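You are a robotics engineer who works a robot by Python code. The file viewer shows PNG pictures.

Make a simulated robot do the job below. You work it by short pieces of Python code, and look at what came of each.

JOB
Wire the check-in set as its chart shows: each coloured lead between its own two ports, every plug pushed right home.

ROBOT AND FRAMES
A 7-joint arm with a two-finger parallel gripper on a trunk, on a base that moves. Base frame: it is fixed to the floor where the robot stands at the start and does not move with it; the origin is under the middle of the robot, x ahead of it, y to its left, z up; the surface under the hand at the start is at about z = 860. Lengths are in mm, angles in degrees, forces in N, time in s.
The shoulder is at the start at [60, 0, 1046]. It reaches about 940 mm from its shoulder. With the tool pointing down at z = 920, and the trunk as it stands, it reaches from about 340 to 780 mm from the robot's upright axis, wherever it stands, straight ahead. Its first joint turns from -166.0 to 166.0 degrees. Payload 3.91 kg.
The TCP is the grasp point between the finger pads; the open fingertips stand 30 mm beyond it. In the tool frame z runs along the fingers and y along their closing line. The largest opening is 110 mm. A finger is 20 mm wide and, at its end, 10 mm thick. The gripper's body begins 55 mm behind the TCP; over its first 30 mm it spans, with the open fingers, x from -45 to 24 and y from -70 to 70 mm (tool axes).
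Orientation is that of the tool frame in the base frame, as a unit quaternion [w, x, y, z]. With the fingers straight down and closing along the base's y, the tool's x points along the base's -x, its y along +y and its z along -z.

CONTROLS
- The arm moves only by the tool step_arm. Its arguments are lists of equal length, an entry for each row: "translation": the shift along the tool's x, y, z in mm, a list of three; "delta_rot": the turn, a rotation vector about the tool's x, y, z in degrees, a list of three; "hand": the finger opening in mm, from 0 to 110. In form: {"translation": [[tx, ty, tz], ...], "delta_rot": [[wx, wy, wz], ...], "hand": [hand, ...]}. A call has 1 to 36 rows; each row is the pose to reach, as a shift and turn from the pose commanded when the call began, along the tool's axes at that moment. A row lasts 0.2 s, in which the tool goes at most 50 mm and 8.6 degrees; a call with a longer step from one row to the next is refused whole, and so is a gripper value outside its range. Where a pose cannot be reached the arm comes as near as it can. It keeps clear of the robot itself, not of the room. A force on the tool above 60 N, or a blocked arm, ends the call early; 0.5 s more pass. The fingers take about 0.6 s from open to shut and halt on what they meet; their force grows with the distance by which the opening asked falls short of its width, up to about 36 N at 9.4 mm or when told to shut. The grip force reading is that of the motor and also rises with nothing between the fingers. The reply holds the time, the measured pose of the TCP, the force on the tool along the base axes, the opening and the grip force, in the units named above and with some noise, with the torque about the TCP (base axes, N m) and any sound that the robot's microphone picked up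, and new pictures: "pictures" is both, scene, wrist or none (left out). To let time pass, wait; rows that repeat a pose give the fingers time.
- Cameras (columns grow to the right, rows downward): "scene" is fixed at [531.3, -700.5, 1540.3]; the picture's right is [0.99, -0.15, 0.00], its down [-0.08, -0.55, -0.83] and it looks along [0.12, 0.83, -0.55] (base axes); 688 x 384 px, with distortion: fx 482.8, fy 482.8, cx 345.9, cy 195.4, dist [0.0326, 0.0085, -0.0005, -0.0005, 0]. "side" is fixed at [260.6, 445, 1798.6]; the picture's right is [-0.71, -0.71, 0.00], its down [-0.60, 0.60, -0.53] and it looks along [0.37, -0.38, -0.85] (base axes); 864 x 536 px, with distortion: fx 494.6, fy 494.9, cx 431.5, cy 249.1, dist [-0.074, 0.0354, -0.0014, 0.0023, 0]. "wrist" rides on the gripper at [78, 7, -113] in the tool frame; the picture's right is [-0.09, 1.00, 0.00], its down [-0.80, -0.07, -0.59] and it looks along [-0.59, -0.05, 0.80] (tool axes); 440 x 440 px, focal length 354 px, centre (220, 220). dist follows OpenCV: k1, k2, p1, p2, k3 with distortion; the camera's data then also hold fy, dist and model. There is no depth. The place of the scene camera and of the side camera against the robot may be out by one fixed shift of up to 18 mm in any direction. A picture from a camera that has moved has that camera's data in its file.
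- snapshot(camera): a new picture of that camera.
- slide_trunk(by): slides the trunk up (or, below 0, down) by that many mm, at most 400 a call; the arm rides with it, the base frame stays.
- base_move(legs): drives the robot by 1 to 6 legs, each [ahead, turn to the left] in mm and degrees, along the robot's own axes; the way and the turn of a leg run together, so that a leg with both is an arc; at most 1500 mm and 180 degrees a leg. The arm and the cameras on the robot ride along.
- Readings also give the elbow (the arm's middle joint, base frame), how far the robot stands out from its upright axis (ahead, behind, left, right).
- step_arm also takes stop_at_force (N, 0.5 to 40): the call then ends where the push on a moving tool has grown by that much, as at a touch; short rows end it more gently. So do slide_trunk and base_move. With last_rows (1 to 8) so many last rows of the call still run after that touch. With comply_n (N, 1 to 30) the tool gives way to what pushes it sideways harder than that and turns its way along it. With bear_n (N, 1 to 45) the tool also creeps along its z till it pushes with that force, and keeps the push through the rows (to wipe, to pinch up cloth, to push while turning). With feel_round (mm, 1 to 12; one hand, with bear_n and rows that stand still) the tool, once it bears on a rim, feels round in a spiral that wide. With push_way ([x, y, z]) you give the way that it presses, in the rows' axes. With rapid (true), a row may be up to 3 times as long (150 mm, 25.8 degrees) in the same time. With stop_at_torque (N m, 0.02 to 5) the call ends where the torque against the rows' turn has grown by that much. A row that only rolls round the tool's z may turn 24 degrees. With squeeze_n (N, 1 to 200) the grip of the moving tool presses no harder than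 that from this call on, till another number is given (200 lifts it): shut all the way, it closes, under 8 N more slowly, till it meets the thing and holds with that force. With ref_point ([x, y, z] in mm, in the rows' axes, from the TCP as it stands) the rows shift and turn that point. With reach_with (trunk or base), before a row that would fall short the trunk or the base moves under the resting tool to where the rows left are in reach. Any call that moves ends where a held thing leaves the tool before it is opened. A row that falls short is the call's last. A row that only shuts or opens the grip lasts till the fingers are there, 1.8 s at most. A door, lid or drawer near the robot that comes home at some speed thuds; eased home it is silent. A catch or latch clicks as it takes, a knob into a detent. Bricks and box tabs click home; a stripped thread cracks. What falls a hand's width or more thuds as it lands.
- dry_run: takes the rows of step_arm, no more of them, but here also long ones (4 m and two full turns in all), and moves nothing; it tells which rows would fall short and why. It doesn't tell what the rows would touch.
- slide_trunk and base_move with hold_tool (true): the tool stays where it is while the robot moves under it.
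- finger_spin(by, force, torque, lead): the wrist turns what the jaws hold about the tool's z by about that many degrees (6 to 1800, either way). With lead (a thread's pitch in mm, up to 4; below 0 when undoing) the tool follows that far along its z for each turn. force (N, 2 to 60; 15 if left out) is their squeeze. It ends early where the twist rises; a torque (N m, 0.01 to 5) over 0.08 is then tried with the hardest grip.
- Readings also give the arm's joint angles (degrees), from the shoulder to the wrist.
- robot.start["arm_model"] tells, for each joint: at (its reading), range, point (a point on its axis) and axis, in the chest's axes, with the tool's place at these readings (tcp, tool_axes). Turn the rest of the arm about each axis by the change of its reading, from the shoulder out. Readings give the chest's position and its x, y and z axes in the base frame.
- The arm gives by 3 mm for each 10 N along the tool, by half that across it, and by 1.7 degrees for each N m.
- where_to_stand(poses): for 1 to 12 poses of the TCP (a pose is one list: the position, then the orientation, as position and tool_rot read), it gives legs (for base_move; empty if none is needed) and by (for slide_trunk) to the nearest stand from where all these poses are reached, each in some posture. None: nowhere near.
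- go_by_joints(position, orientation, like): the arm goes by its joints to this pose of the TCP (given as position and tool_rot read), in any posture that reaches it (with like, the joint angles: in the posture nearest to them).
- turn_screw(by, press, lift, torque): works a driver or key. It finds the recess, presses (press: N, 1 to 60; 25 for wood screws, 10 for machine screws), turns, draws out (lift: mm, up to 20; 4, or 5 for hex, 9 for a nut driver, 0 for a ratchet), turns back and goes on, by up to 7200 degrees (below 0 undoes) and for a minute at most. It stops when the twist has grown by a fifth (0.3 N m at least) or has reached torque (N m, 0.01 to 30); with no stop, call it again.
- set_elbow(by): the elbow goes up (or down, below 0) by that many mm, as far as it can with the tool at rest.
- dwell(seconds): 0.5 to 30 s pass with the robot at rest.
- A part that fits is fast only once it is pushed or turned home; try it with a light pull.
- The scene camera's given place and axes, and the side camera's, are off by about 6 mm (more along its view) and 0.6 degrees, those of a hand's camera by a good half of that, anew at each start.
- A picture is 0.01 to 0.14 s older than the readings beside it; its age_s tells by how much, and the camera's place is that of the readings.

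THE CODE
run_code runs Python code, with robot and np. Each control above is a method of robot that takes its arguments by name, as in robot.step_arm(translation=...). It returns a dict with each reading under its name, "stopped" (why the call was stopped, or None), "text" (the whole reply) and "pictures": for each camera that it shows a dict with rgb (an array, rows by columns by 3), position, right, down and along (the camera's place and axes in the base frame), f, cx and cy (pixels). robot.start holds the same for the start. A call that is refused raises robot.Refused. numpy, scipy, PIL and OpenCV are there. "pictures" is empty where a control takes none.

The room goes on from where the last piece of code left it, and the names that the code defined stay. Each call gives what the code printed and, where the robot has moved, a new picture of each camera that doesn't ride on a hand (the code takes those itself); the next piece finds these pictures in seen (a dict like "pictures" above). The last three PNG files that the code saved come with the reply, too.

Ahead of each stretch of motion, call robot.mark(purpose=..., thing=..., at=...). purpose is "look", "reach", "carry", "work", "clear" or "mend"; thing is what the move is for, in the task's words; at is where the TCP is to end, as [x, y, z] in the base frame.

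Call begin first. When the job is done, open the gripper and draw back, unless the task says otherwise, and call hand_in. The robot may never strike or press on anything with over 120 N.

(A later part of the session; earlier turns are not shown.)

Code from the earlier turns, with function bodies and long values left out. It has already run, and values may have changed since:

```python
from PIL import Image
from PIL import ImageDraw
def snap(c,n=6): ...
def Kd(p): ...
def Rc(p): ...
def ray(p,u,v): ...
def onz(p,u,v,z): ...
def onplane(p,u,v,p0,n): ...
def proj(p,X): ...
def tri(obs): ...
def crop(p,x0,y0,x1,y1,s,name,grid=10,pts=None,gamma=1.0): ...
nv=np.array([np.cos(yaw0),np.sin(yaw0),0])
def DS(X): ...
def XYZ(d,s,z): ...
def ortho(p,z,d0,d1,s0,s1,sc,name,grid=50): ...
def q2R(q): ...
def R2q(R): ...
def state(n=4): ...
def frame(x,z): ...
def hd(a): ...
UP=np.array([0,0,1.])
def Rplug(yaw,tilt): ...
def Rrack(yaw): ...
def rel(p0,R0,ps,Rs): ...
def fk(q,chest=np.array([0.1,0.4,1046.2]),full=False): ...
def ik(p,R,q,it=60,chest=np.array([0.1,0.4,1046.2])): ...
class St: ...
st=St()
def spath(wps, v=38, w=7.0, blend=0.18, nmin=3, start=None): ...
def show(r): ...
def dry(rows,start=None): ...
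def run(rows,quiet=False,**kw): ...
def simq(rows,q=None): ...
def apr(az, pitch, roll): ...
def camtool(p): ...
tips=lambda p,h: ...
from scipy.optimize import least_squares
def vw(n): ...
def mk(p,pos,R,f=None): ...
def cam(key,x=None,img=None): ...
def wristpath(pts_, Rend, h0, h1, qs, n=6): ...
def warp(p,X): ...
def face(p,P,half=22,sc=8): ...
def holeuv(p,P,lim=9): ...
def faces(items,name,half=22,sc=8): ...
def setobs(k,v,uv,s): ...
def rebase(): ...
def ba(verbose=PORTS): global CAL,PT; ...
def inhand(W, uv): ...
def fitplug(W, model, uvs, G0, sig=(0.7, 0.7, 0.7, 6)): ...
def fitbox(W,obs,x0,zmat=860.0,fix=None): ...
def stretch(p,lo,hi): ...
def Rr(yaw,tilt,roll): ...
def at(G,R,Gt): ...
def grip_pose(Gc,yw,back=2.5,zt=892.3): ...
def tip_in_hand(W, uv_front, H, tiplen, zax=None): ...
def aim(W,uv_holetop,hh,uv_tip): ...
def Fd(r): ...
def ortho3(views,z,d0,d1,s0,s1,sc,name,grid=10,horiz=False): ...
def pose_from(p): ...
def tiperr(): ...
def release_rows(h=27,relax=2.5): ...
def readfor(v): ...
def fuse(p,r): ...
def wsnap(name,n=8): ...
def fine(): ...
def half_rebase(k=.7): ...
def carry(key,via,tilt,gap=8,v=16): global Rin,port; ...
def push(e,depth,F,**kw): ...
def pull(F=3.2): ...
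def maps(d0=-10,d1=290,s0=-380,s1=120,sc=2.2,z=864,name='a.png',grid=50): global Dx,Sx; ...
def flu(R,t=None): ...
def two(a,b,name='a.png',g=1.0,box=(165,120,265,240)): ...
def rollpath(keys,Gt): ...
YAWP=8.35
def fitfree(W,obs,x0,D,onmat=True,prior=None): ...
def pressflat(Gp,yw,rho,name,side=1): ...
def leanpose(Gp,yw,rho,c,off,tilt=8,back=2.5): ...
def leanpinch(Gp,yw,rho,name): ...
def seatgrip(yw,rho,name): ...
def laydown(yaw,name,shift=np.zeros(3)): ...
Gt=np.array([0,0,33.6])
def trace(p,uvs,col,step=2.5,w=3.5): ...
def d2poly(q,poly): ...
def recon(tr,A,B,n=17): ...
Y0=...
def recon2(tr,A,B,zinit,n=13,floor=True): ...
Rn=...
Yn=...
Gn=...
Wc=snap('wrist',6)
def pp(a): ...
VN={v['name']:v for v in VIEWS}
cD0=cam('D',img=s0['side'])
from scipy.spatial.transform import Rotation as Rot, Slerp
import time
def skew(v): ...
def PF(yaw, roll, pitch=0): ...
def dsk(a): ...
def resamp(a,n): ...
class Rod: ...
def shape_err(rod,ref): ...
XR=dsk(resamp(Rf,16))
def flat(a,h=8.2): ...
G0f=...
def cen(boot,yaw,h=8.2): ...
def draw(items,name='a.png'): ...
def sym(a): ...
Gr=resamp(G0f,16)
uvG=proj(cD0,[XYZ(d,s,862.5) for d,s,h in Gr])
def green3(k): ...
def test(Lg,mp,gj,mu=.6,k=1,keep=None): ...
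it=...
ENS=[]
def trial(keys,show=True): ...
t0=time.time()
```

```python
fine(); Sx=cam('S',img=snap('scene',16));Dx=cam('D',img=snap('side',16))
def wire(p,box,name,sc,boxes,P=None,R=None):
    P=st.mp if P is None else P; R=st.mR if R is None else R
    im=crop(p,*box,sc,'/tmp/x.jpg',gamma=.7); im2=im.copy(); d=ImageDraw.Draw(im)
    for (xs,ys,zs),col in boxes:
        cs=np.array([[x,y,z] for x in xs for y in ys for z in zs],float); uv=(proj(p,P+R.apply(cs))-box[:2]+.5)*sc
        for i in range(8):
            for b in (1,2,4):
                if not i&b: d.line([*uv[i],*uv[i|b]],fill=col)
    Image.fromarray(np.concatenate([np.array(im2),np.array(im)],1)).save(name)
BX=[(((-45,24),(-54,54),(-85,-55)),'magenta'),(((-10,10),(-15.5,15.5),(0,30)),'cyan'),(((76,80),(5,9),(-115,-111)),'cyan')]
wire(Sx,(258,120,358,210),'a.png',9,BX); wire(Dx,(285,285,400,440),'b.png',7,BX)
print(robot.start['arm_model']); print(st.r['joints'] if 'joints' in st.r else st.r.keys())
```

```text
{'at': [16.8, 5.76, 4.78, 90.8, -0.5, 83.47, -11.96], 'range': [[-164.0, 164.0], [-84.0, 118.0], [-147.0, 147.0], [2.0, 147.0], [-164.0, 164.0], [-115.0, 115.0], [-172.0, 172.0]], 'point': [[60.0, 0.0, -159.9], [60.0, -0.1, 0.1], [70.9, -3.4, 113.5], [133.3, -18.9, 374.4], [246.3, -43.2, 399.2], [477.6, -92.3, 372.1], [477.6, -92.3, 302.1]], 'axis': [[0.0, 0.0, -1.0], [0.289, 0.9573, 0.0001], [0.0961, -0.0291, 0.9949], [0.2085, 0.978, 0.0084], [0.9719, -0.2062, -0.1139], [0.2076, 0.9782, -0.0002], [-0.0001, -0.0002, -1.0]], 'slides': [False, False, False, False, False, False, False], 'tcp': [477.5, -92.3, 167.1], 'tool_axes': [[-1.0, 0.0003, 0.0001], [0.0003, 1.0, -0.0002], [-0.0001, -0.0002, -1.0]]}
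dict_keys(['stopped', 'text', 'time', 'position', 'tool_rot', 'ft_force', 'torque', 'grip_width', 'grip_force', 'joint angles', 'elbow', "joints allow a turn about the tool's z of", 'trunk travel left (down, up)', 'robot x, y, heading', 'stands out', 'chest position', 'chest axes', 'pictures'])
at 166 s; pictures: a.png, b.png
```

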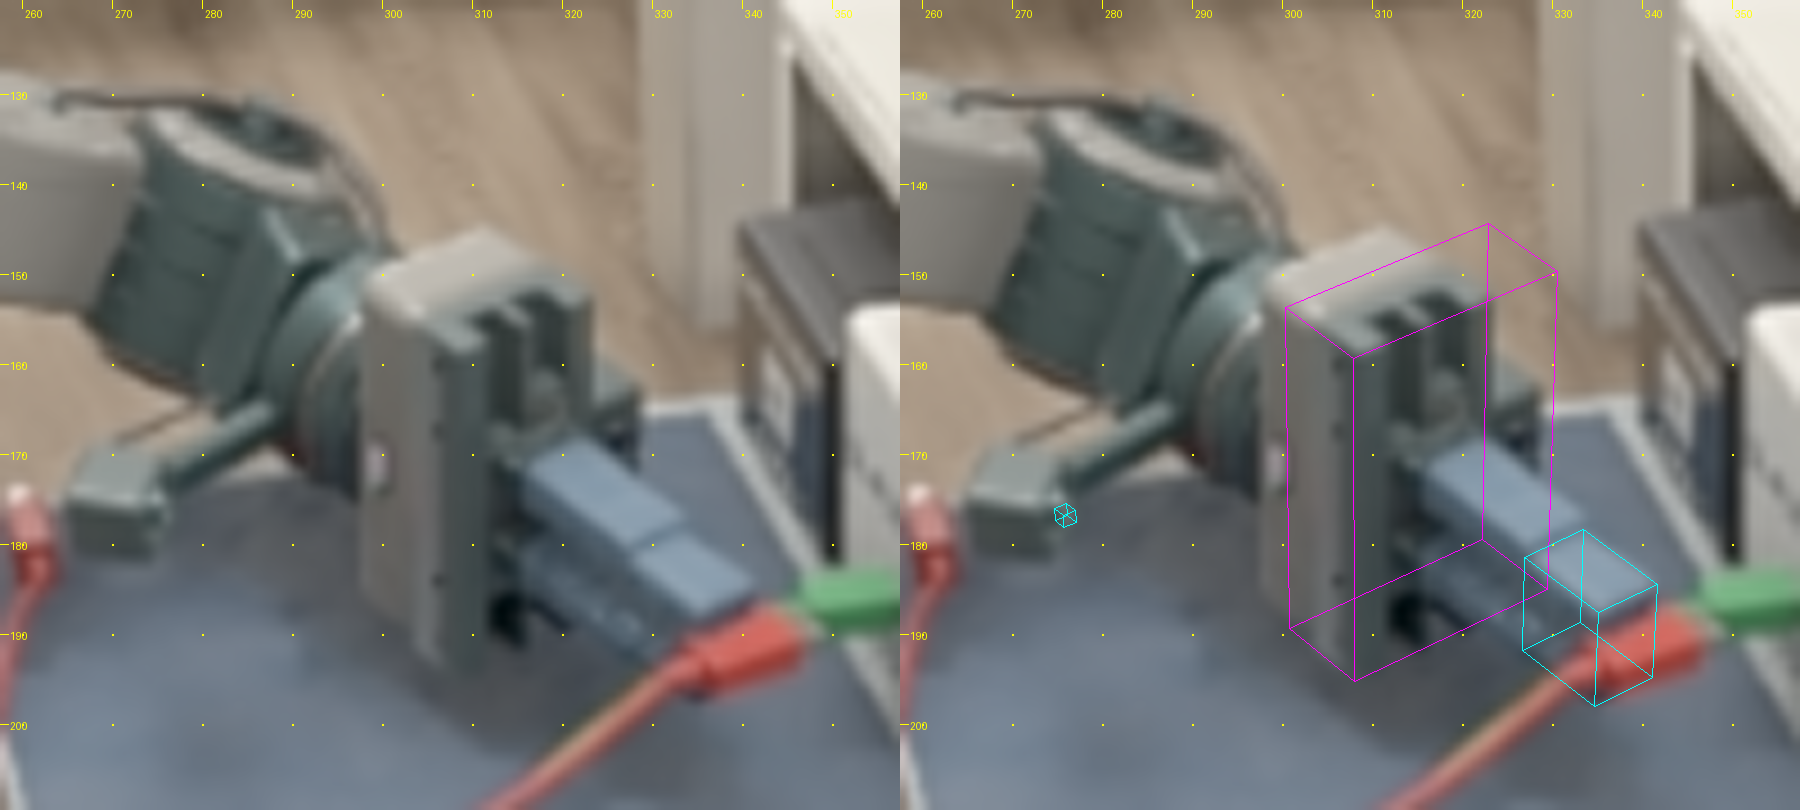

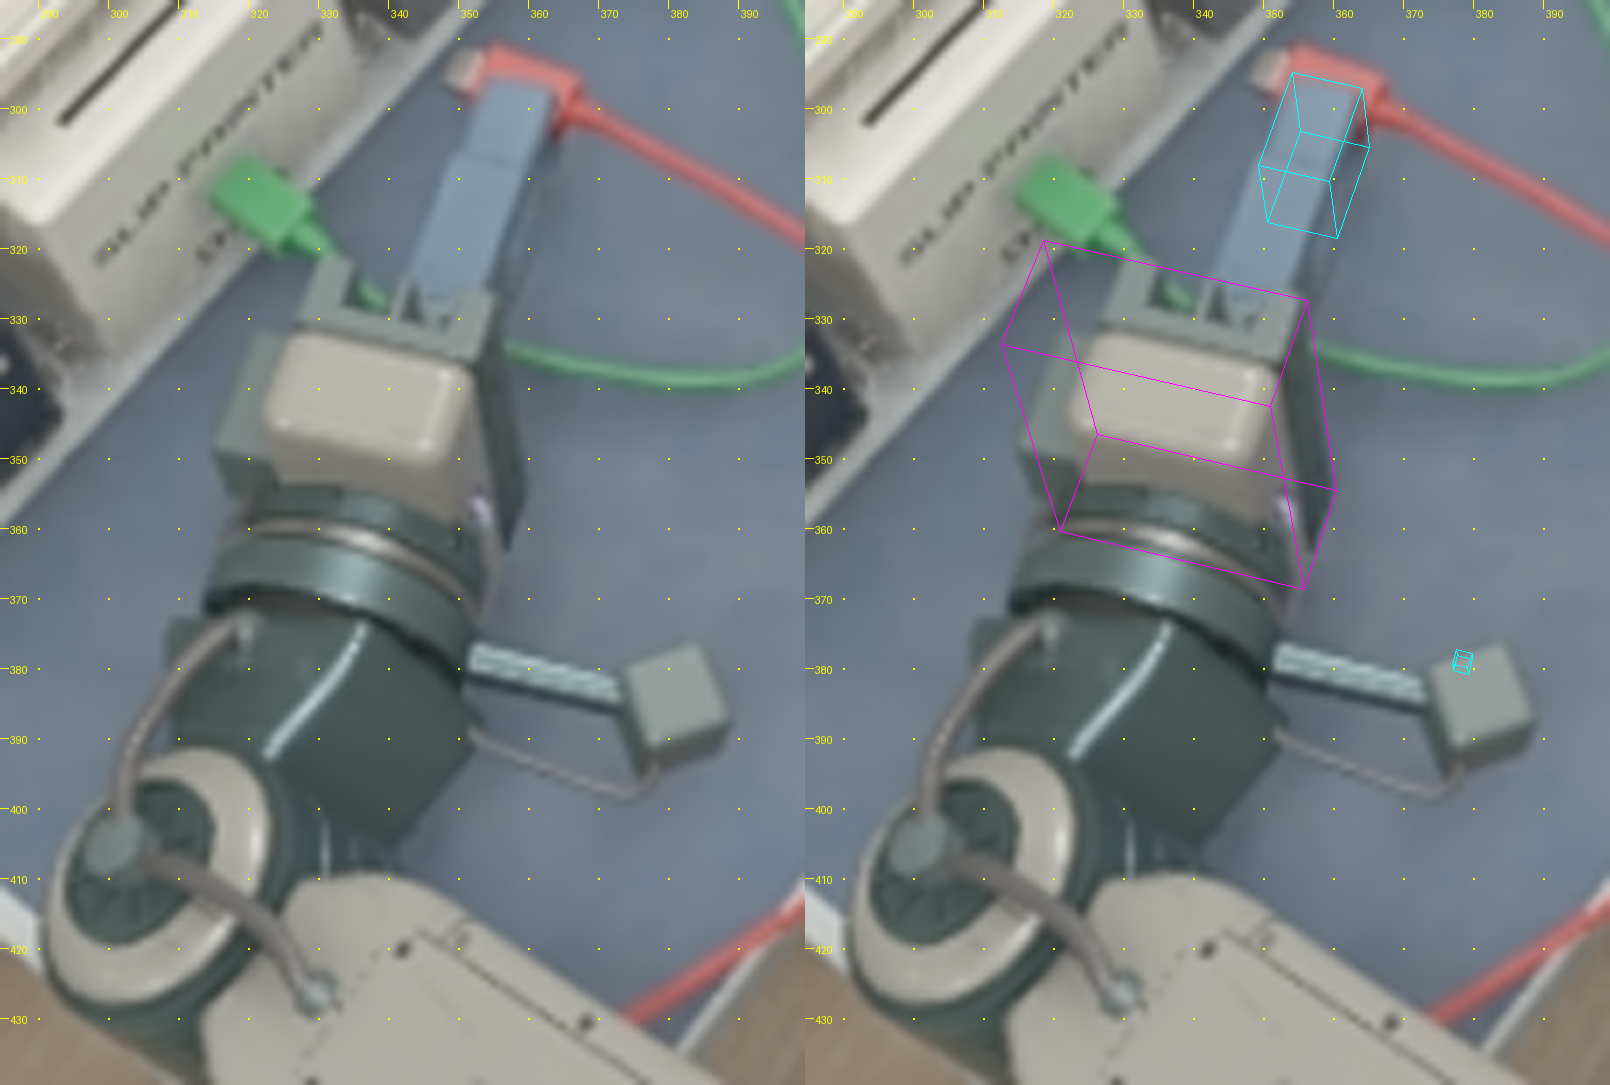

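```python
TB=57.
def Rins(phi,roll=90,yaw=YAWP): return Rot.from_rotvec(hd(yaw+90)*np.radians(phi))*Rr(yaw,TB,roll)
# plug frame in the tool for a grip from behind: fingertip middle 'back' behind the plug centre, 'up' above its axis
def behind_pose(Gc,yw,back=8.5,up=1.6): R=Rplug(yw,TB); return at(np.array(Gc)-hd(yw)*back+UP*up,R,[0,0,30]),R
P_,R_=behind_pose(np.zeros(3),0); GtB=R_.inv().apply(-P_); tipB=R_.inv().apply(np.array([22.7,0,0])-P_); print(GtB,tipB)
HULL={'body':np.array([[x,y,z] for x in(-24,24) for y in(-54,54) for z in(-55,-95)],float),
      'knob':np.array([[-45,y,z] for y in(-26,26) for z in(-66,-97)],float),
      'cam':np.array([[x,y,z] for x,z in[(68,-118),(88,-104),(101,-123),(81,-137)] for y in(-6,20)],float),
      'tips':np.array([[x,y,30] for x in(-10,10) for y in(-16,16)],float)}
def low(P,R):
    o={}
    for k,v in HULL.items(): X=P+R.apply(v); o[k]=(DS(X[X[:,2].argmin()])-[0,0,860]).round(1)
    return o
port=PT['keys'].copy(); port[2]=895.65
for phi in (12,13,14): R=Rins(phi); print(phi,low(at(port+nv*2.5,R,tipB),R))
Gset=XYZ(58,135,868.2); print(low(*behind_pose(Gset,14)))
for y in (4,14,24):
    print(y,[r.copy().go('A',(66,138,45,20,45),(58,135,8.4,y,90)).free('A').info('A').round() for r in ENS[1:3]])
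r_=ENS[2].copy().go('A',(66,138,45,20,45),(58,135,8.4,14,90)).free('A'); print(dsk(r_.nodes()).T)
rows=spath(rollpath([(72,139,918,22,62),(66,138,900,19,38),(60,136,884,16,14),(58,135,873,14,0)],Gt),v=16,w=7)
rows2=spath([(*behind_pose(Gset,14),20)],start=rows[-1])
R=Rins(13.5); rows3=spath([(at(XYZ(52,120,910),Rins(10,45,10),GtB),Rins(10,45,10),0),(at(port-nv*8+UP*2,R,tipB),R,0)],start=rows2[-1])
print(len(rows),len(rows2),len(rows3)); print(dry(rows+rows2+rows3)); print(st.r['joint angles'])
```

```text
[-3.3  0.  38. ] [-15.7   0.   57. ]
12 {'body': array([106.1, 165. ,   1.4]), 'knob': array([ 98.3, 188.7,  28.3]), 'cam': array([198.5,  97.2,  55.9]), 'tips': array([ 35.6, 107.4,  25.4])}
13 {'body': array([106.7, 165. ,   3.1]), 'knob': array([ 98.4, 188.7,  29.9]), 'cam': array([198.1,  97.2,  59.2]), 'tips': array([ 35.7, 107.4,  25.9])}
14 {'body': array([107.2, 165. ,   4.9]), 'knob': array([ 98.5, 188.7,  31.5]), 'cam': array([197.7,  97.2,  62.6]), 'tips': array([ 35.9, 107.4,  26.4])}
{'body': array([144.7,  71.6,  36. ]), 'knob': array([119.4, 102.4,  99.8]), 'cam': array([248.1, 109. ,   8.4]), 'tips': array([ 70.2, 117.6,   1.4])}
4 [array([ 58., 136.,   8.,   7.,  -0.,  90.]), array([ 58., 135.,   8.,   5.,  -0.,  90.])]
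14 [array([ 58., 135.,   8.,  14.,  -0.,  90.]), array([ 58., 135.,   8.,  14.,  -0.,  90.])]
24 [array([ 58., 134.,   8.,  19.,  -0.,  90.]), array([ 58., 135.,   8.,  21.,  -0.,  90.])]
[[ 81.  108.3 136.6 164.4 191.5 218.1 245.  272.4 296.5 300.2 291.7 282.  272.6 263.8 255.2 246.1 234.8]
 [132.9 140.  138.7 132.5 124.  114.1 105.1 100.1 111.5 138.5 165.3 191.9 218.4 245.2 272.1 299.  325. ]
 [  8.1   6.9   5.6   4.7   4.2   3.7   2.2  -1.9  -8.1 -10.4  -8.7  -5.6  -1.8   2.    4.7   6.8   8.1]]
15 9 15
every row is in reach
[-70.7, 78.5, -55.1, 70.7, -30.2, 67.3, 28.7]
at 166 s; pictures: scene, side
```

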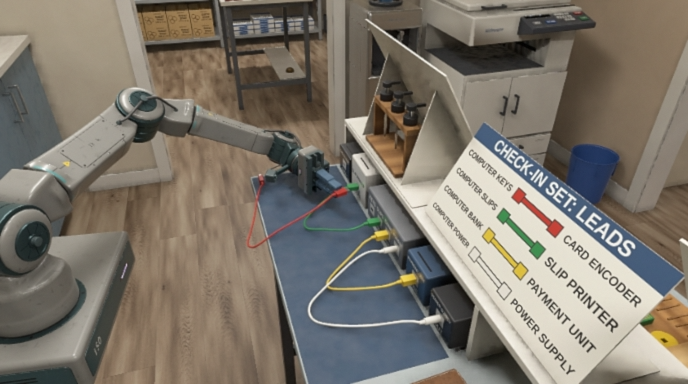

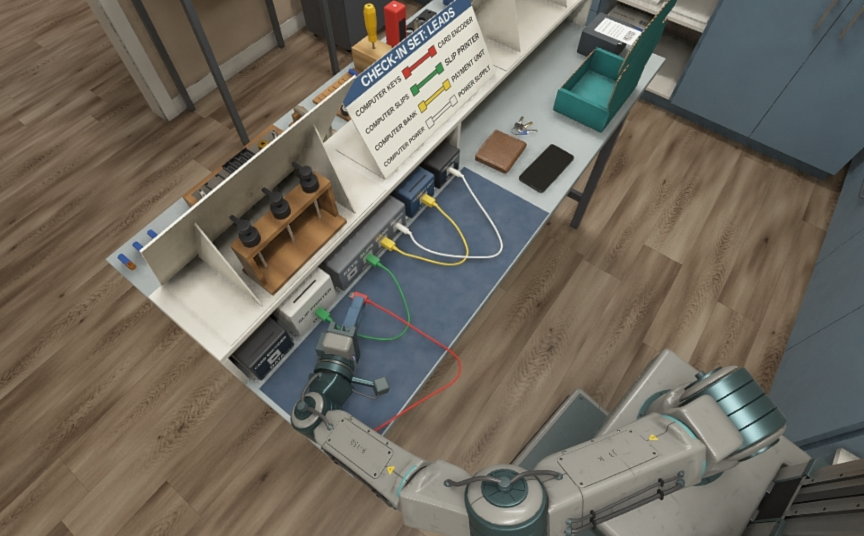

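```python
print(simq(rows+rows2+rows3)[::3].round(0))
print([low(p,R)['body'] for p,R,h in rows[:9]])
THING='red lead, first plug'
robot.mark(purpose='mend',thing=THING+': stand it on the mat to take it from behind',at=at(Gset,Rr(14,8,0),Gt).tolist())
r=run(rows)
fine(); zc=(st.mp+st.mR.apply(Gt))[2]; dz=zc-868.2; P=st.p.copy()
r=run([(P-UP*z,st.R,0) for z in (dz*.5,dz-.8,dz+.2,dz+1.)],stop_at_force=2.5)
Wa=wsnap('r1stand',6); print(DS(st.mp+st.mR.apply(Gt))); crop(Wa,165,100,275,220,8,'a.png',gamma=.7); crop(Wa,0,0,440,300,2.5,'b.png',grid=20)
```

```text
[[ -60.   68.  -31.   70.  -52.   77.   39.    0.]
 [ -42.   58.   -2.   71.  -63.   80.   43.    0.]
 [ -36.   53.    2.   72.  -51.   70.   39.    0.]
 [ -29.   49.    3.   74.  -34.   59.   30.    0.]
 [ -21.   48.    4.   76.  -14.   50.   17.    0.]
 [ -20.   46.    2.   79.   -4.   44.   10.    0.]
 [ -25.   40.   -4.   98.   -8.   13.   16.    0.]
 [ -35.   40.  -15.  113.    4.  -22.   10.    0.]
 [ -28.   41.   -5.  116.   15.  -33.   -6.    0.]
 [ -36.   40.   -9.  113.   45.  -28.  -44.    0.]
 [ -36.   40.   -4.  108.   73.  -38.  -86.    0.]
 [ -36.   45.   -2.  105.   75.  -51. -105.    0.]
 [ -37.   50.   -2.  103.   71.  -63. -117.    0.]]
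[array([134.2, 217.6,  25.5]), array([133.8, 220.3,  30.4]), array([132.9, 223.8,  38.2]), array([131.6, 226.3,  46.2]), array([129.4, 227.4,  53.4]), array([126.5, 227.3,  59.7]), array([123.3, 226.2,  66.1]), array([119.9, 223.9,  72.4]), array([116.4, 220. ,  78.2])]
t 169.5 pos [662.1 228.4 906.1] DS [ 62.9 134.  906.1] F [-0.6, -1.0, -0.1] T [-0.03, 0.03, -0.03] grip 10.9 36.1 stop None q [-30.0, 48.0, -14.9, 77.3, 13.8, 48.0, -1.6]
   + joints allow a turn about the tool's z of : [200.0, -210.0]
   dev [-0.1 -0.5 -0.2] [ 0.3 -0.4 -0.2]
t 171.0 pos [661.7 228.3 902.7] DS [ 63.3 134.  902.7] F [-0.8, 0.5, 1.4] T [0.0, 0.01, -0.01] grip 10.9 35.7 stop stopped in row 4: the force on the tool changed by as much as was asked; the commanded pose now lies on the row's line, as far along as the tool got q [-30.0, 48.5, -14.8, 77.3, 13.7, 47.6, -1.7]
   + joints allow a turn about the tool's z of : [200.0, -210.0]
   + stopped in row 4 : the force on the tool changed by as much as was asked; the commanded pose now lies on the row's line, as far along as the tool got
   dev [-0.5 -0.6  2.7] [ 0.1 -0.3 -0.1]
[ 57.7 134.3 869.2]
at 171 s; pictures: scene, side, a.png, b.png
```

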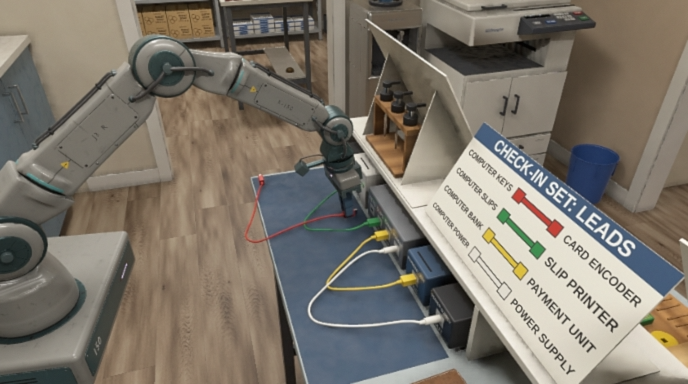

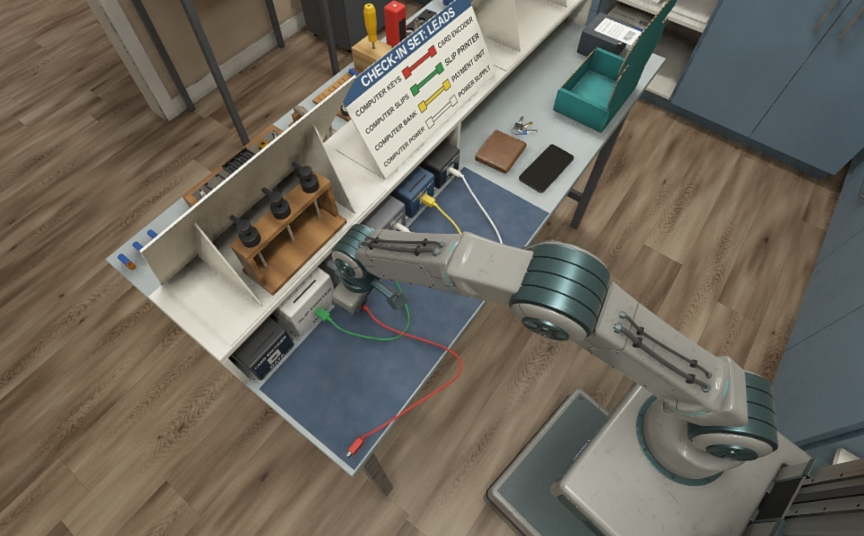

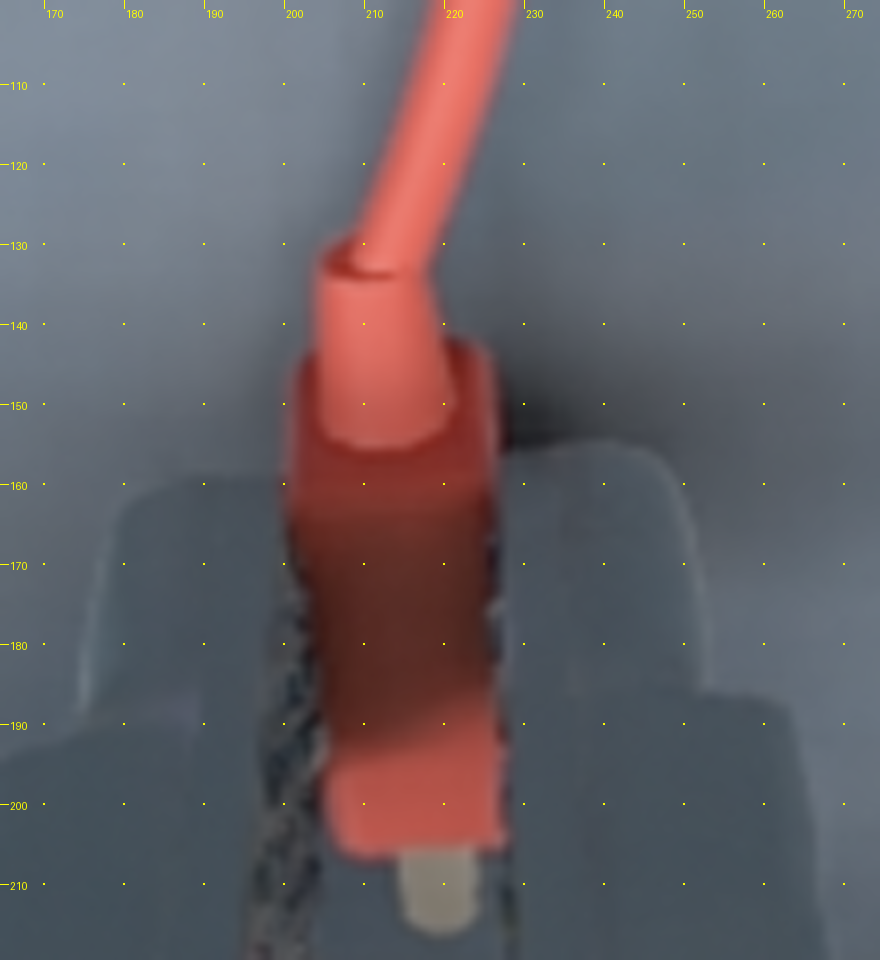

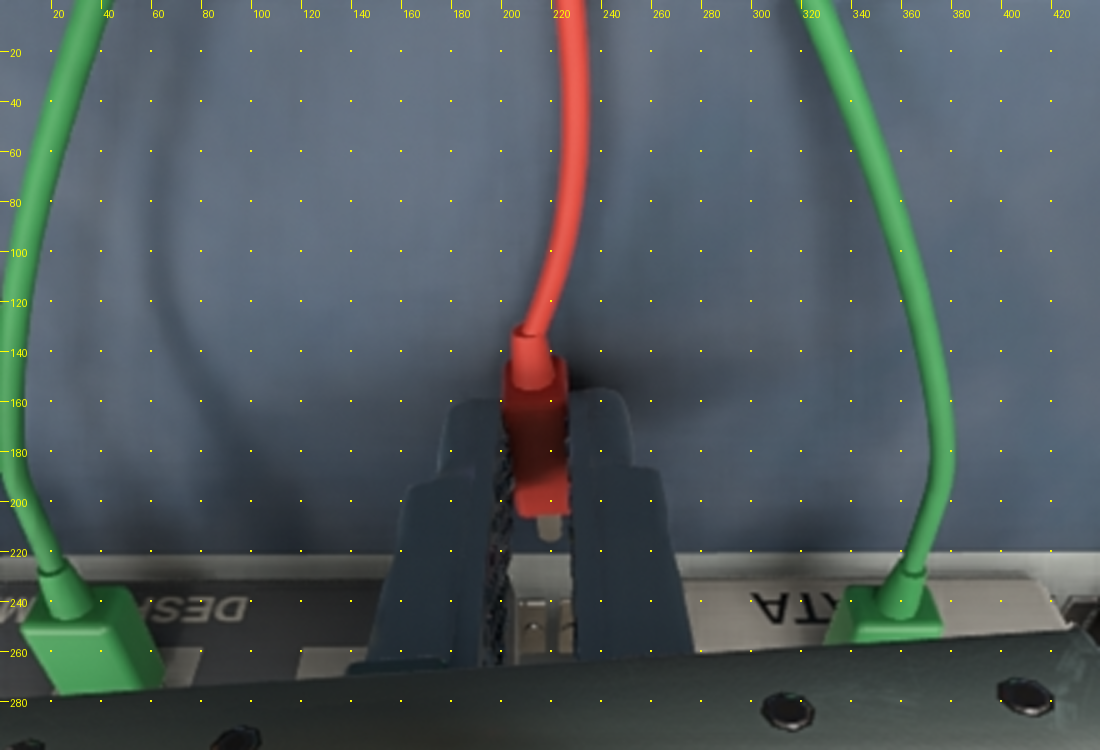

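```python
GE=np.array([27.4,10.9,16.5])
x=fitbox(Wa,[((-1,-1,1),(200,163.3)),((-1,1,1),(226,161.3)),((1,-1,1),(205.5,207.3)),((1,1,1),(228,205.7)),((-1,-1,-1),(202,142.8)),((-1,1,-1),(225.7,141))],[*Gset[:2],14,*GE,0,0],fix=GE)
Gc=np.array([x[0],x[1],868.2]); yw=14.
Pg,Rg=behind_pose(Gc,yw,back=8.0,up=1.8)
f0=st.p+st.R.apply([0,0,30]); f1=Pg+Rg.apply([0,0,30])
wps=[(at(f0+(f1-f0)*k+UP*2.5*np.sin(np.pi*k),Rplug(yw,8+(TB-8)*k),[0,0,30]),Rplug(yw,8+(TB-8)*k),20) for k in (.25,.5,.75,1)]
rows=[(st.p,st.R,20)]+spath(wps,v=12,w=7,start=(st.p,st.R,20))
robot.mark(purpose='reach',thing=THING+', from behind by its broad faces',at=Pg.tolist())
r=run(rows,stop_at_force=5)
Wb=wsnap('r1behind',8); print(low(st.mp,st.mR)); crop(Wb,165,100,275,220,8,'a.png',gamma=.7); crop(Wb,0,0,440,300,2.5,'b.png',grid=20)
```

```text
DS [ 55.  134.1] yaw 12.184248758619363 LWH [27.4 11.2 16.5] pitch,roll [0.4 0.8] res [ 0.8 -0.5 -0.5  0.4  0.4 -0.4 -0.1  0.3  0.  -0.3 -0.6  0.4  0.1  0.3  0.   0.9  0.1]
t 173.3 pos [636.1 221.2 885.7] DS [ 89.6 130.5 885.7] F [0.1, -0.5, 0.7] T [-0.01, 0.01, -0.01] grip 20.1 0.0 stop None q [-26.3, 41.3, -3.2, 116.1, 12.4, -34.2, -2.9]
   + joints allow a turn about the tool's z of : [290.0, -300.0]
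   dev [-1.6 -0.3 -0.6] [0.  0.4 0. ]
{'body': array([142.2,  70.8,  35.7]), 'knob': array([116.6, 101.6,  99.5]), 'cam': array([245.8, 108.2,   8.8]), 'tips': array([ 67.9, 116.9,   0.9])}
at 173 s; pictures: scene, side, a.png, b.png
```

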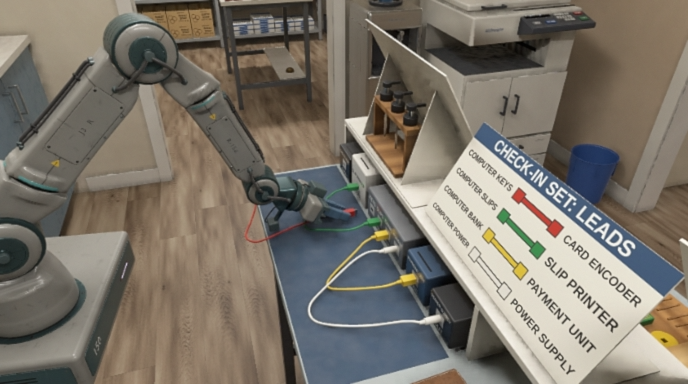

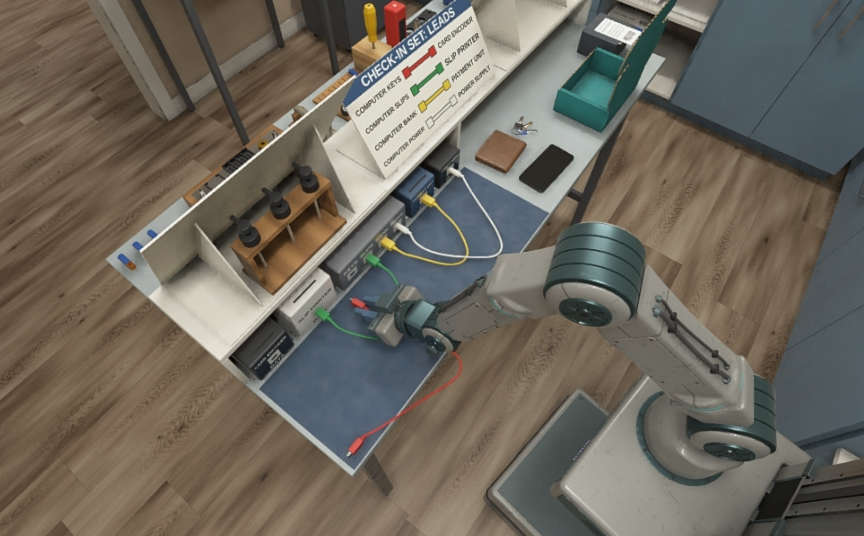

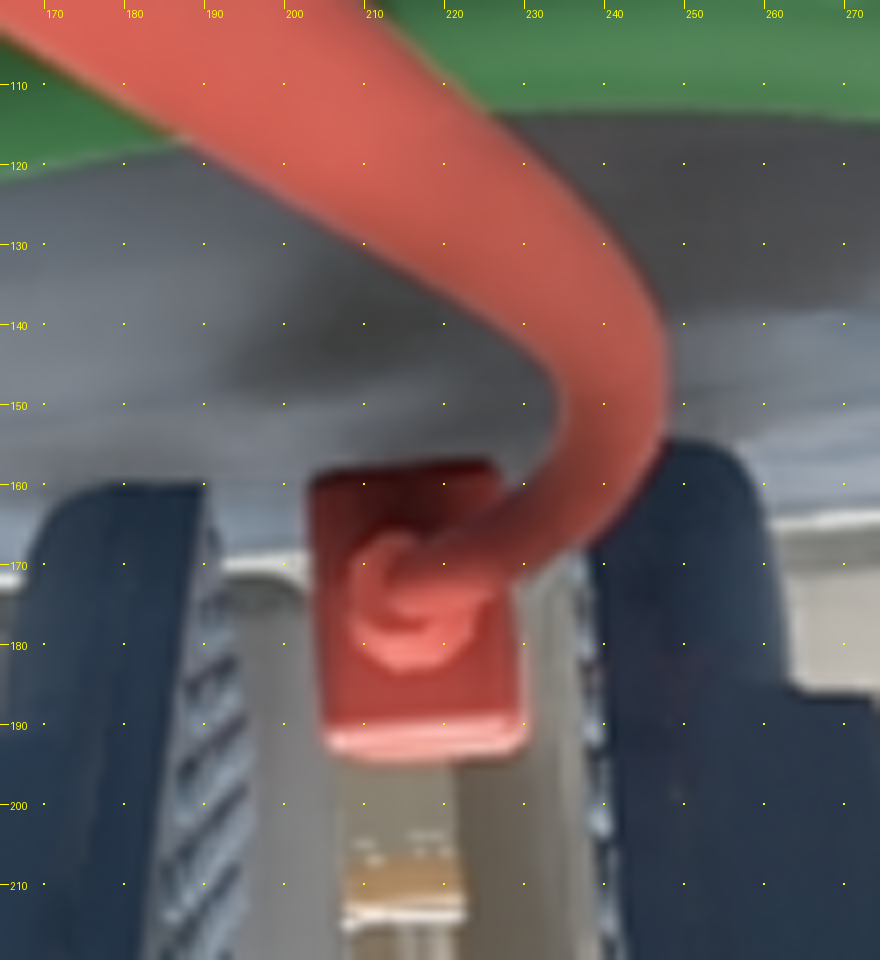

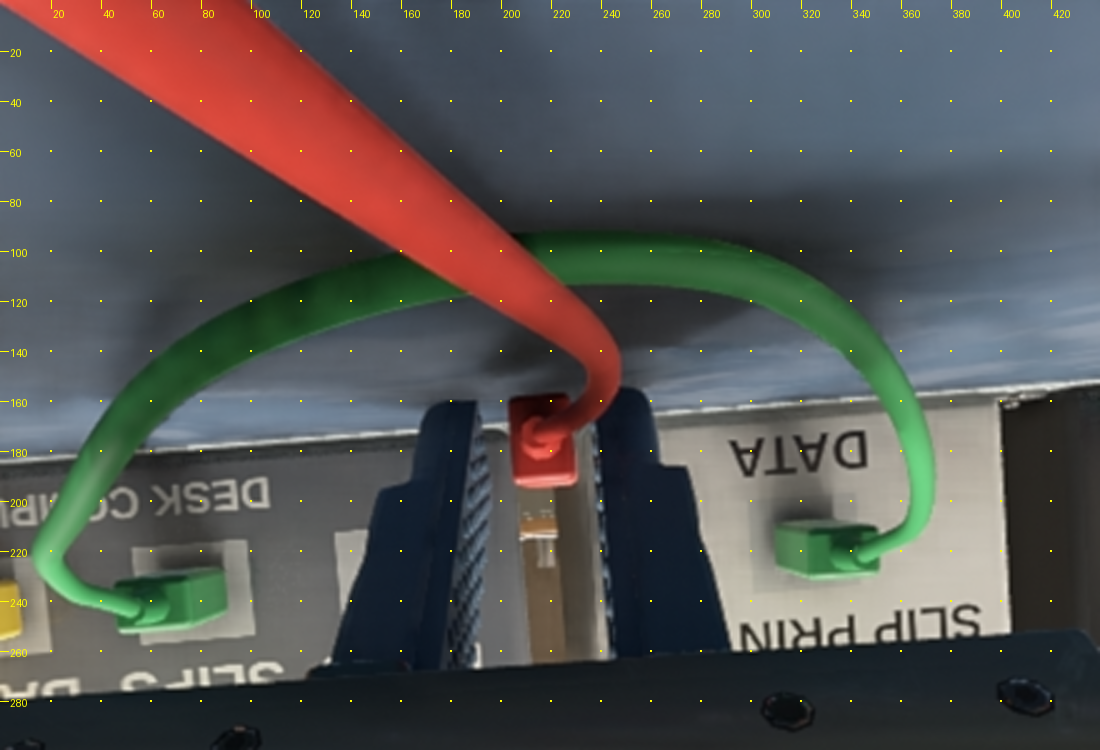

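```python
P=st.p+hd(14)*.8+UP*.3
r=run([(P,st.R,20),(P,st.R,0)],squeeze_n=7)
Wh=wsnap('r1hold',12); crop(Wh,190,145,245,205,15,'a.png',gamma=.7,grid=5)
Sx=cam('S',img=snap('scene',16));Dx=cam('D',img=snap('side',16))
def wire2(p,name,sc,items,half=26):
    c=proj(p,[items[0][0]])[0].round().astype(int); box=(c[0]-half,c[1]-half,c[0]+half,c[1]+half)
    im=crop(p,*box,sc,'/tmp/x.jpg',gamma=.8); im2=im.copy(); d=ImageDraw.Draw(im)
    for P,R,(xs,ys,zs),col in items:
        cs=np.array([[x,y,z] for x in xs for y in ys for z in zs],float); uv=(proj(p,P+R.apply(cs))-box[:2]+.5)*sc
        for i in range(8):
            for b in (1,2,4):
                if not i&b: d.line([*uv[i],*uv[i|b]],fill=col)
    o=np.concatenate([np.array(im2),np.array(im)],1)
    if name: Image.fromarray(o).save(name)
    return o
def plugitems(G,Rp,P,R): return [(G,Rp,((-13.7,13.7),(-8.25,8.25),(-5.45,5.45)),'yellow'),(G,Rp,((13.7,22.7),(-6.2,6.2),(-2.3,2.3)),'white'),(P,R,((-10,10),(-15.5,15.5),(0,30)),'cyan')]
its=plugitems(Gc,Rot.from_euler('ZYX',[14,0,90],degrees=True),st.mp,st.mR)
Image.fromarray(np.concatenate([wire2(Sx,None,12,its),wire2(Dx,None,12,its)],0)).save('b.png')
```

```text
t 174.4 pos [639.4 222.  886.3] DS [ 86.2 130.9 886.3] F [0.4, 0.0, -0.3] T [0.01, 0.02, 0.0] grip 11.1 14.5 stop None q [-26.2, 41.4, -3.2, 115.8, 12.4, -33.9, -3.0]
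   + joints allow a turn about the tool's z of : [290.0, -300.0]
   dev [ 0.9  0.3 -0.3] [0.  0.4 0. ]
at 174 s; pictures: scene, side, a.png, b.png
```

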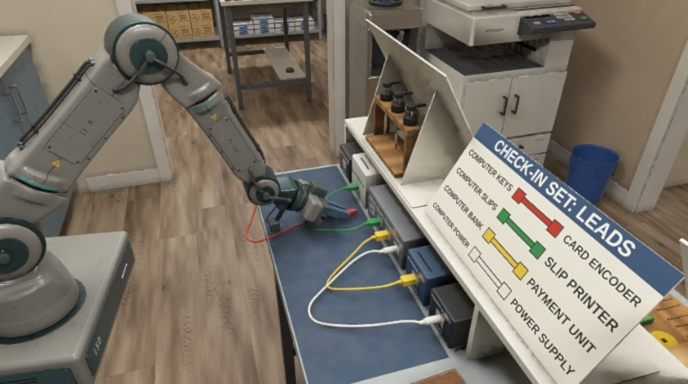

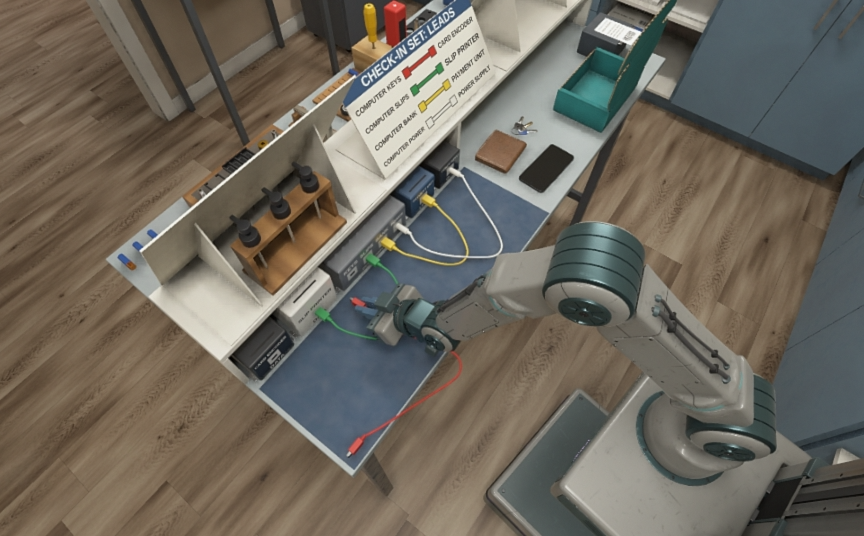

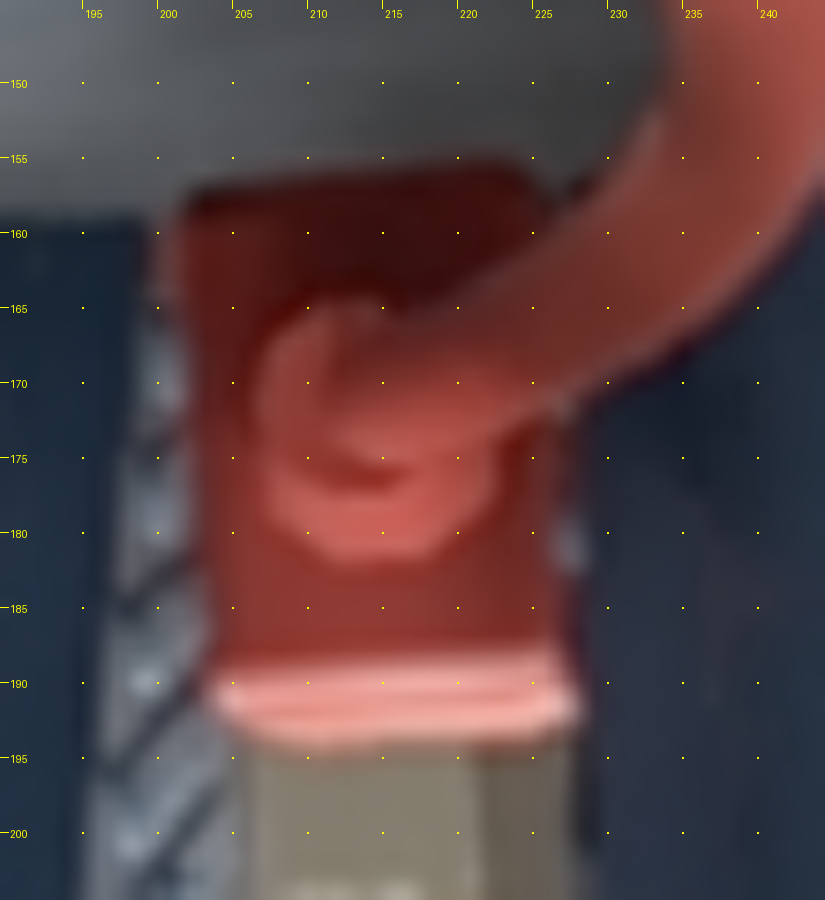

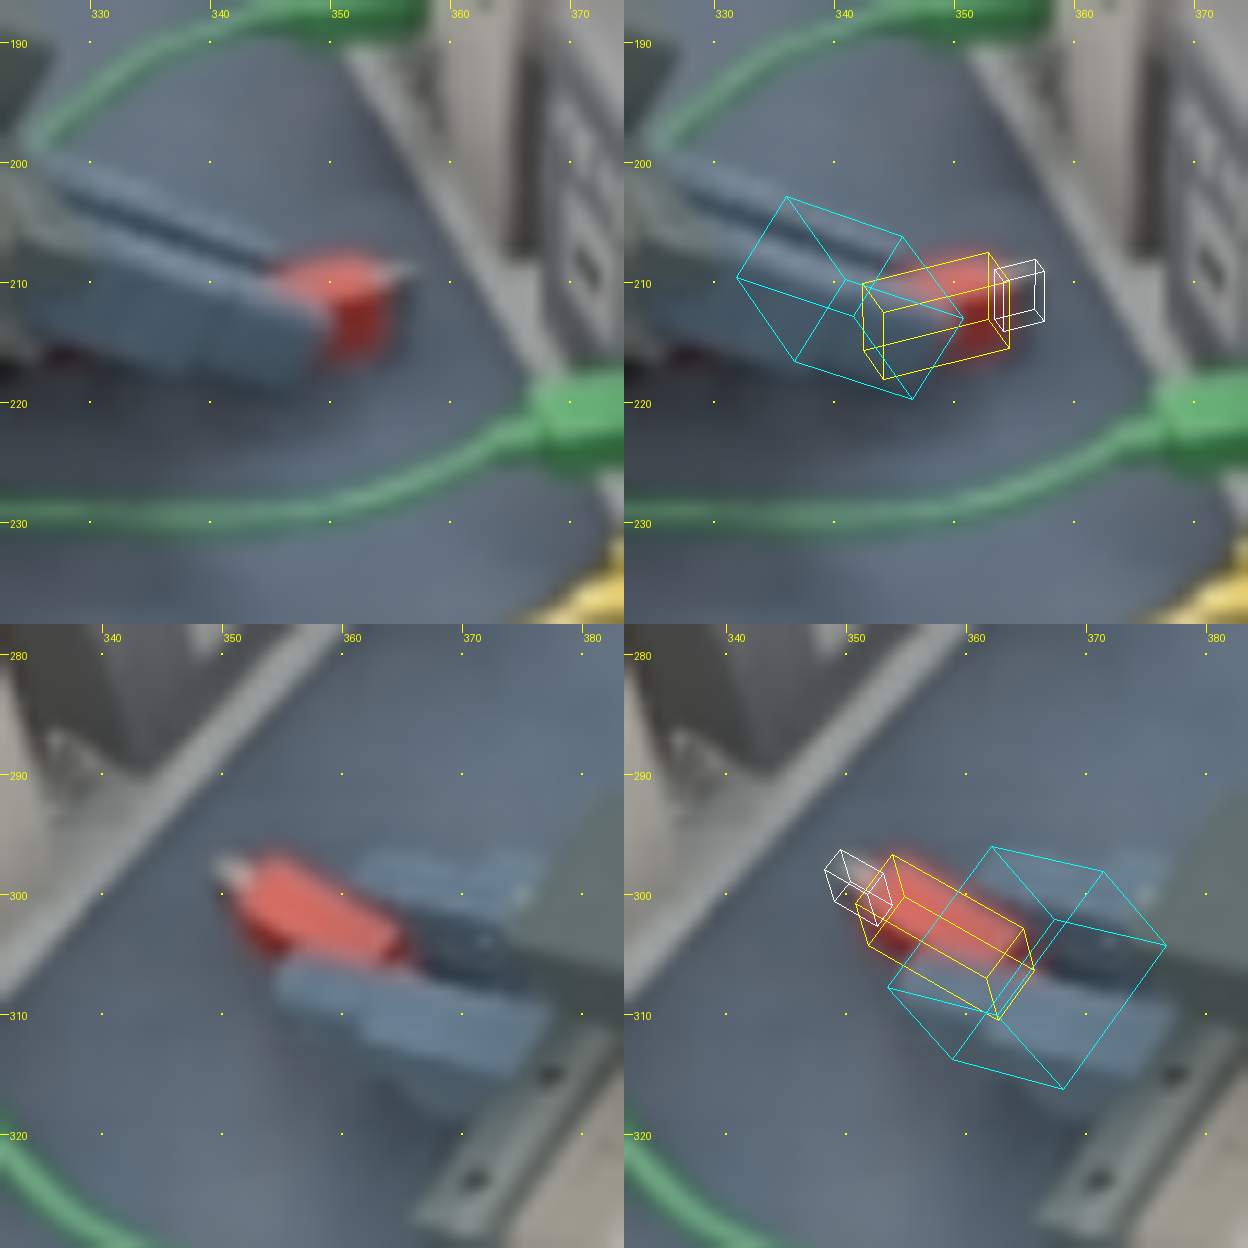

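```python
def inhand(W,Gc,yw,obs,wp=1.):
    c=cam(W); tR=W['tR']; l=tR.apply([0,1,0]); f=np.cross(l,UP); f/=np.linalg.norm(f); u=np.cross(f,l); R0=Rot.from_matrix(np.c_[f,l,u])
    def pose(x): return Gc+R0.apply([0,x[0],x[1]]),R0*Rot.from_euler('ZY',x[2:4],degrees=True)
    def res(x):
        G,R=pose(x); d=(proj(c,[G+R.apply(m) for m,uv in obs])-np.array([uv for m,uv in obs],float)).ravel(); return np.r_[d[~np.isnan(d)],x[2]*1.,x[3]*wp]
    s=least_squares(res,[0,0,0,0]); G,R=pose(s.x); print('x',np.round(s.x,2).tolist(),'res',s.fun)
    Gt_=tR.inv().apply(G-W['tp']); Rt=tR.inv()*R*Rot.from_euler('X',90,degrees=True); tip=Gt_+Rt.apply([22.7,0,0]); print('Gt',np.round(Gt_,2).tolist(),'tip',np.round(tip,2).tolist(),'axis',np.degrees(np.arctan2(Rt.apply([1,0,0])[2],-Rt.apply([1,0,0])[0])),'tip uv',proj(c,[W['tp']+tR.apply(tip)]))
    return Gt_,Rt,tip
nan=np.nan
obsA=[((-13.2,0,-8.25),(213,156.1)),((13.2,0,8.25),(217.3,194.0)),((-23.5,0,0),(212.5,171)),((-13.2,-5.55,0),(202.3,nan)),((-13.2,5.55,7),(227.9,nan))]
inhand(Wh,Gc,14,obsA,0.01)
GtA,RtA,tipT=inhand(Wh,Gc,14,obsA,.7)
```

```text
x [0.05, 1.11, -0.52, -1.69] res [-0.2 -0.3  0.8  0.1  0.3  0.2 -0.1 -0.6 -0.5 -0. ]
Gt [-3.44, -0.39, 35.03] tip [-16.45, -0.6, 53.63] axis 55.0252329603354 tip uv [[217.7 180.2]]
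x [0.05, 1.0, -0.52, -1.08] res [-0.2 -0.3  0.7 -0.4  0.3  0.6 -0.1 -0.6 -0.5 -0.8]
Gt [-3.35, -0.39, 35.09] tip [-16.16, -0.6, 53.83] axis 55.640667013021776 tip uv [[217.7 179.6]]
at 174 s; pictures: none, as the robot has not moved
```

```python
ax=RtA.apply([1,0,0]); GtA=GtA+ax*.7; tipT=tipT+ax*.7
def Rhand(Rt,yaw,phi,rho): return Rot.from_euler('ZYX',[yaw,phi,rho],degrees=True)*Rt.inv()   # rho 90 = on edge, 0 = flat
PHI=13.3
Rin=Rhand(RtA,YAWP,PHI,0); Ppre=at(port-nv*6+UP*.7,Rin,tipT)
keys=[(53,131,882,13,4,80),(46,114,905,11,11,42)]
rows=spath([(at(XYZ(d,s,z),Rhand(RtA,y,ph,ro),GtA),Rhand(RtA,y,ph,ro),0) for d,s,z,y,ph,ro in keys]+[(Ppre,Rin,0)],v=12,w=6.5)
for p,R,h in rows: print(*low(p,R).values())
print(dry(rows))
robot.mark(purpose='carry',thing=THING+', to the KEYS port',at=Ppre.tolist())
r=run(rows,stop_at_force=6); tiperr()
Wi=wsnap('ins_keys',12); cW=cam(Wi)
crop(Wi,170,125,270,235,8,'a.png',pts=proj(cW,[port,Wi['tp']+Wi['tR'].apply(tipT)]),gamma=.7); crop(Wi,0,0,440,300,2.5,'b.png',grid=20)
```

```text
[150.8 178.7  38.4] [118.9 155.9 102.6] [246.1 133.8  13.6] [ 68.9 148.    3.7]
[149.2 179.6  42. ] [115.5 160.9 106.7] [222.3 135.7  22.2] [ 68.3 146.5   7.2]
[147.3 180.2  45.6] [111.4 168.1 110.7] [220.8 134.6  32.7] [ 67.4 143.7  11.7]
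[146.1 179.3  45.6] [109.2 174.2 111. ] [219.6 132.3  38.7] [ 66.6 139.9  14.3]
[145.3 177.7  44.6] [107.6 179.7 109.7] [218.4 129.6  43.5] [ 65.7 135.8  16.7]
[144.5 175.5  43.6] [106.1 184.7 107.7] [217.1 127.   48.5] [ 64.9 131.6  19.4]
[143.7 173.   42.8] [104.7 189.2 105.2] [215.9 124.7  53.6] [ 64.  127.3  22.4]
[143.  169.9  42.2] [103.5 192.9 102. ] [214.6 122.5  58.9] [ 63.  123.   25.8]
[142.3 166.4  41. ] [102.5 195.8  97.7] [213.3 120.3  63.3] [ 62.1 118.7  28.7]
[141.9 161.8  36.9] [102.2 197.6  89.9] [212.1 117.3  64.3] [ 61.  114.1  29.2]
[141.5 156.4  31.4] [102.3 198.2  80.2] [210.9 114.   63.5] [ 59.9 109.5  28.4]
[141.1 150.7  26.2] [102.5 198.   70.3] [209.7 110.8  62.8] [ 58.7 105.1  27.9]
[140.6 144.7  21.5] [102.7 196.9  60.2] [208.5 107.7  62.4] [ 57.5 100.8  27.7]
[140.  138.3  17.3] [102.9 195.   50.2] [207.3 104.8  62. ] [56.2 96.7 27.8]
[112.6 171.6  11.3] [103.1 192.2  40.2] [206.  102.1  61.8] [ 43.8 109.4  27.2]
[112.6 167.2   6.3] [103.3 189.8  33.7] [205.1 100.4  61.7] [ 43.  107.   26.3]
[112.6 164.9   3.9] [103.3 188.5  30.4] [204.7  99.5  61.7] [ 42.7 105.8  25.9]
every row is in reach
t 178.4 pos [660.  209.3 907.4] DS [ 67.6 115.4 907.4] F [0.6, -0.6, 0.4] T [0.03, 0.04, 0.01] grip 10.9 13.8 stop None q [-83.6, 96.3, -81.4, 100.8, 36.9, 9.5, -35.7]
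   + joints allow a turn about the tool's z of : [150.0, -230.0]
   dev [ 0.7  1.2 -1.3] [-0.   0.4  0.3]
tip: gap, left, up [ 5.5  0.8 -1.1] rot err [-0.   0.4  0.3]
at 178 s; pictures: scene, side, a.png, b.png
```

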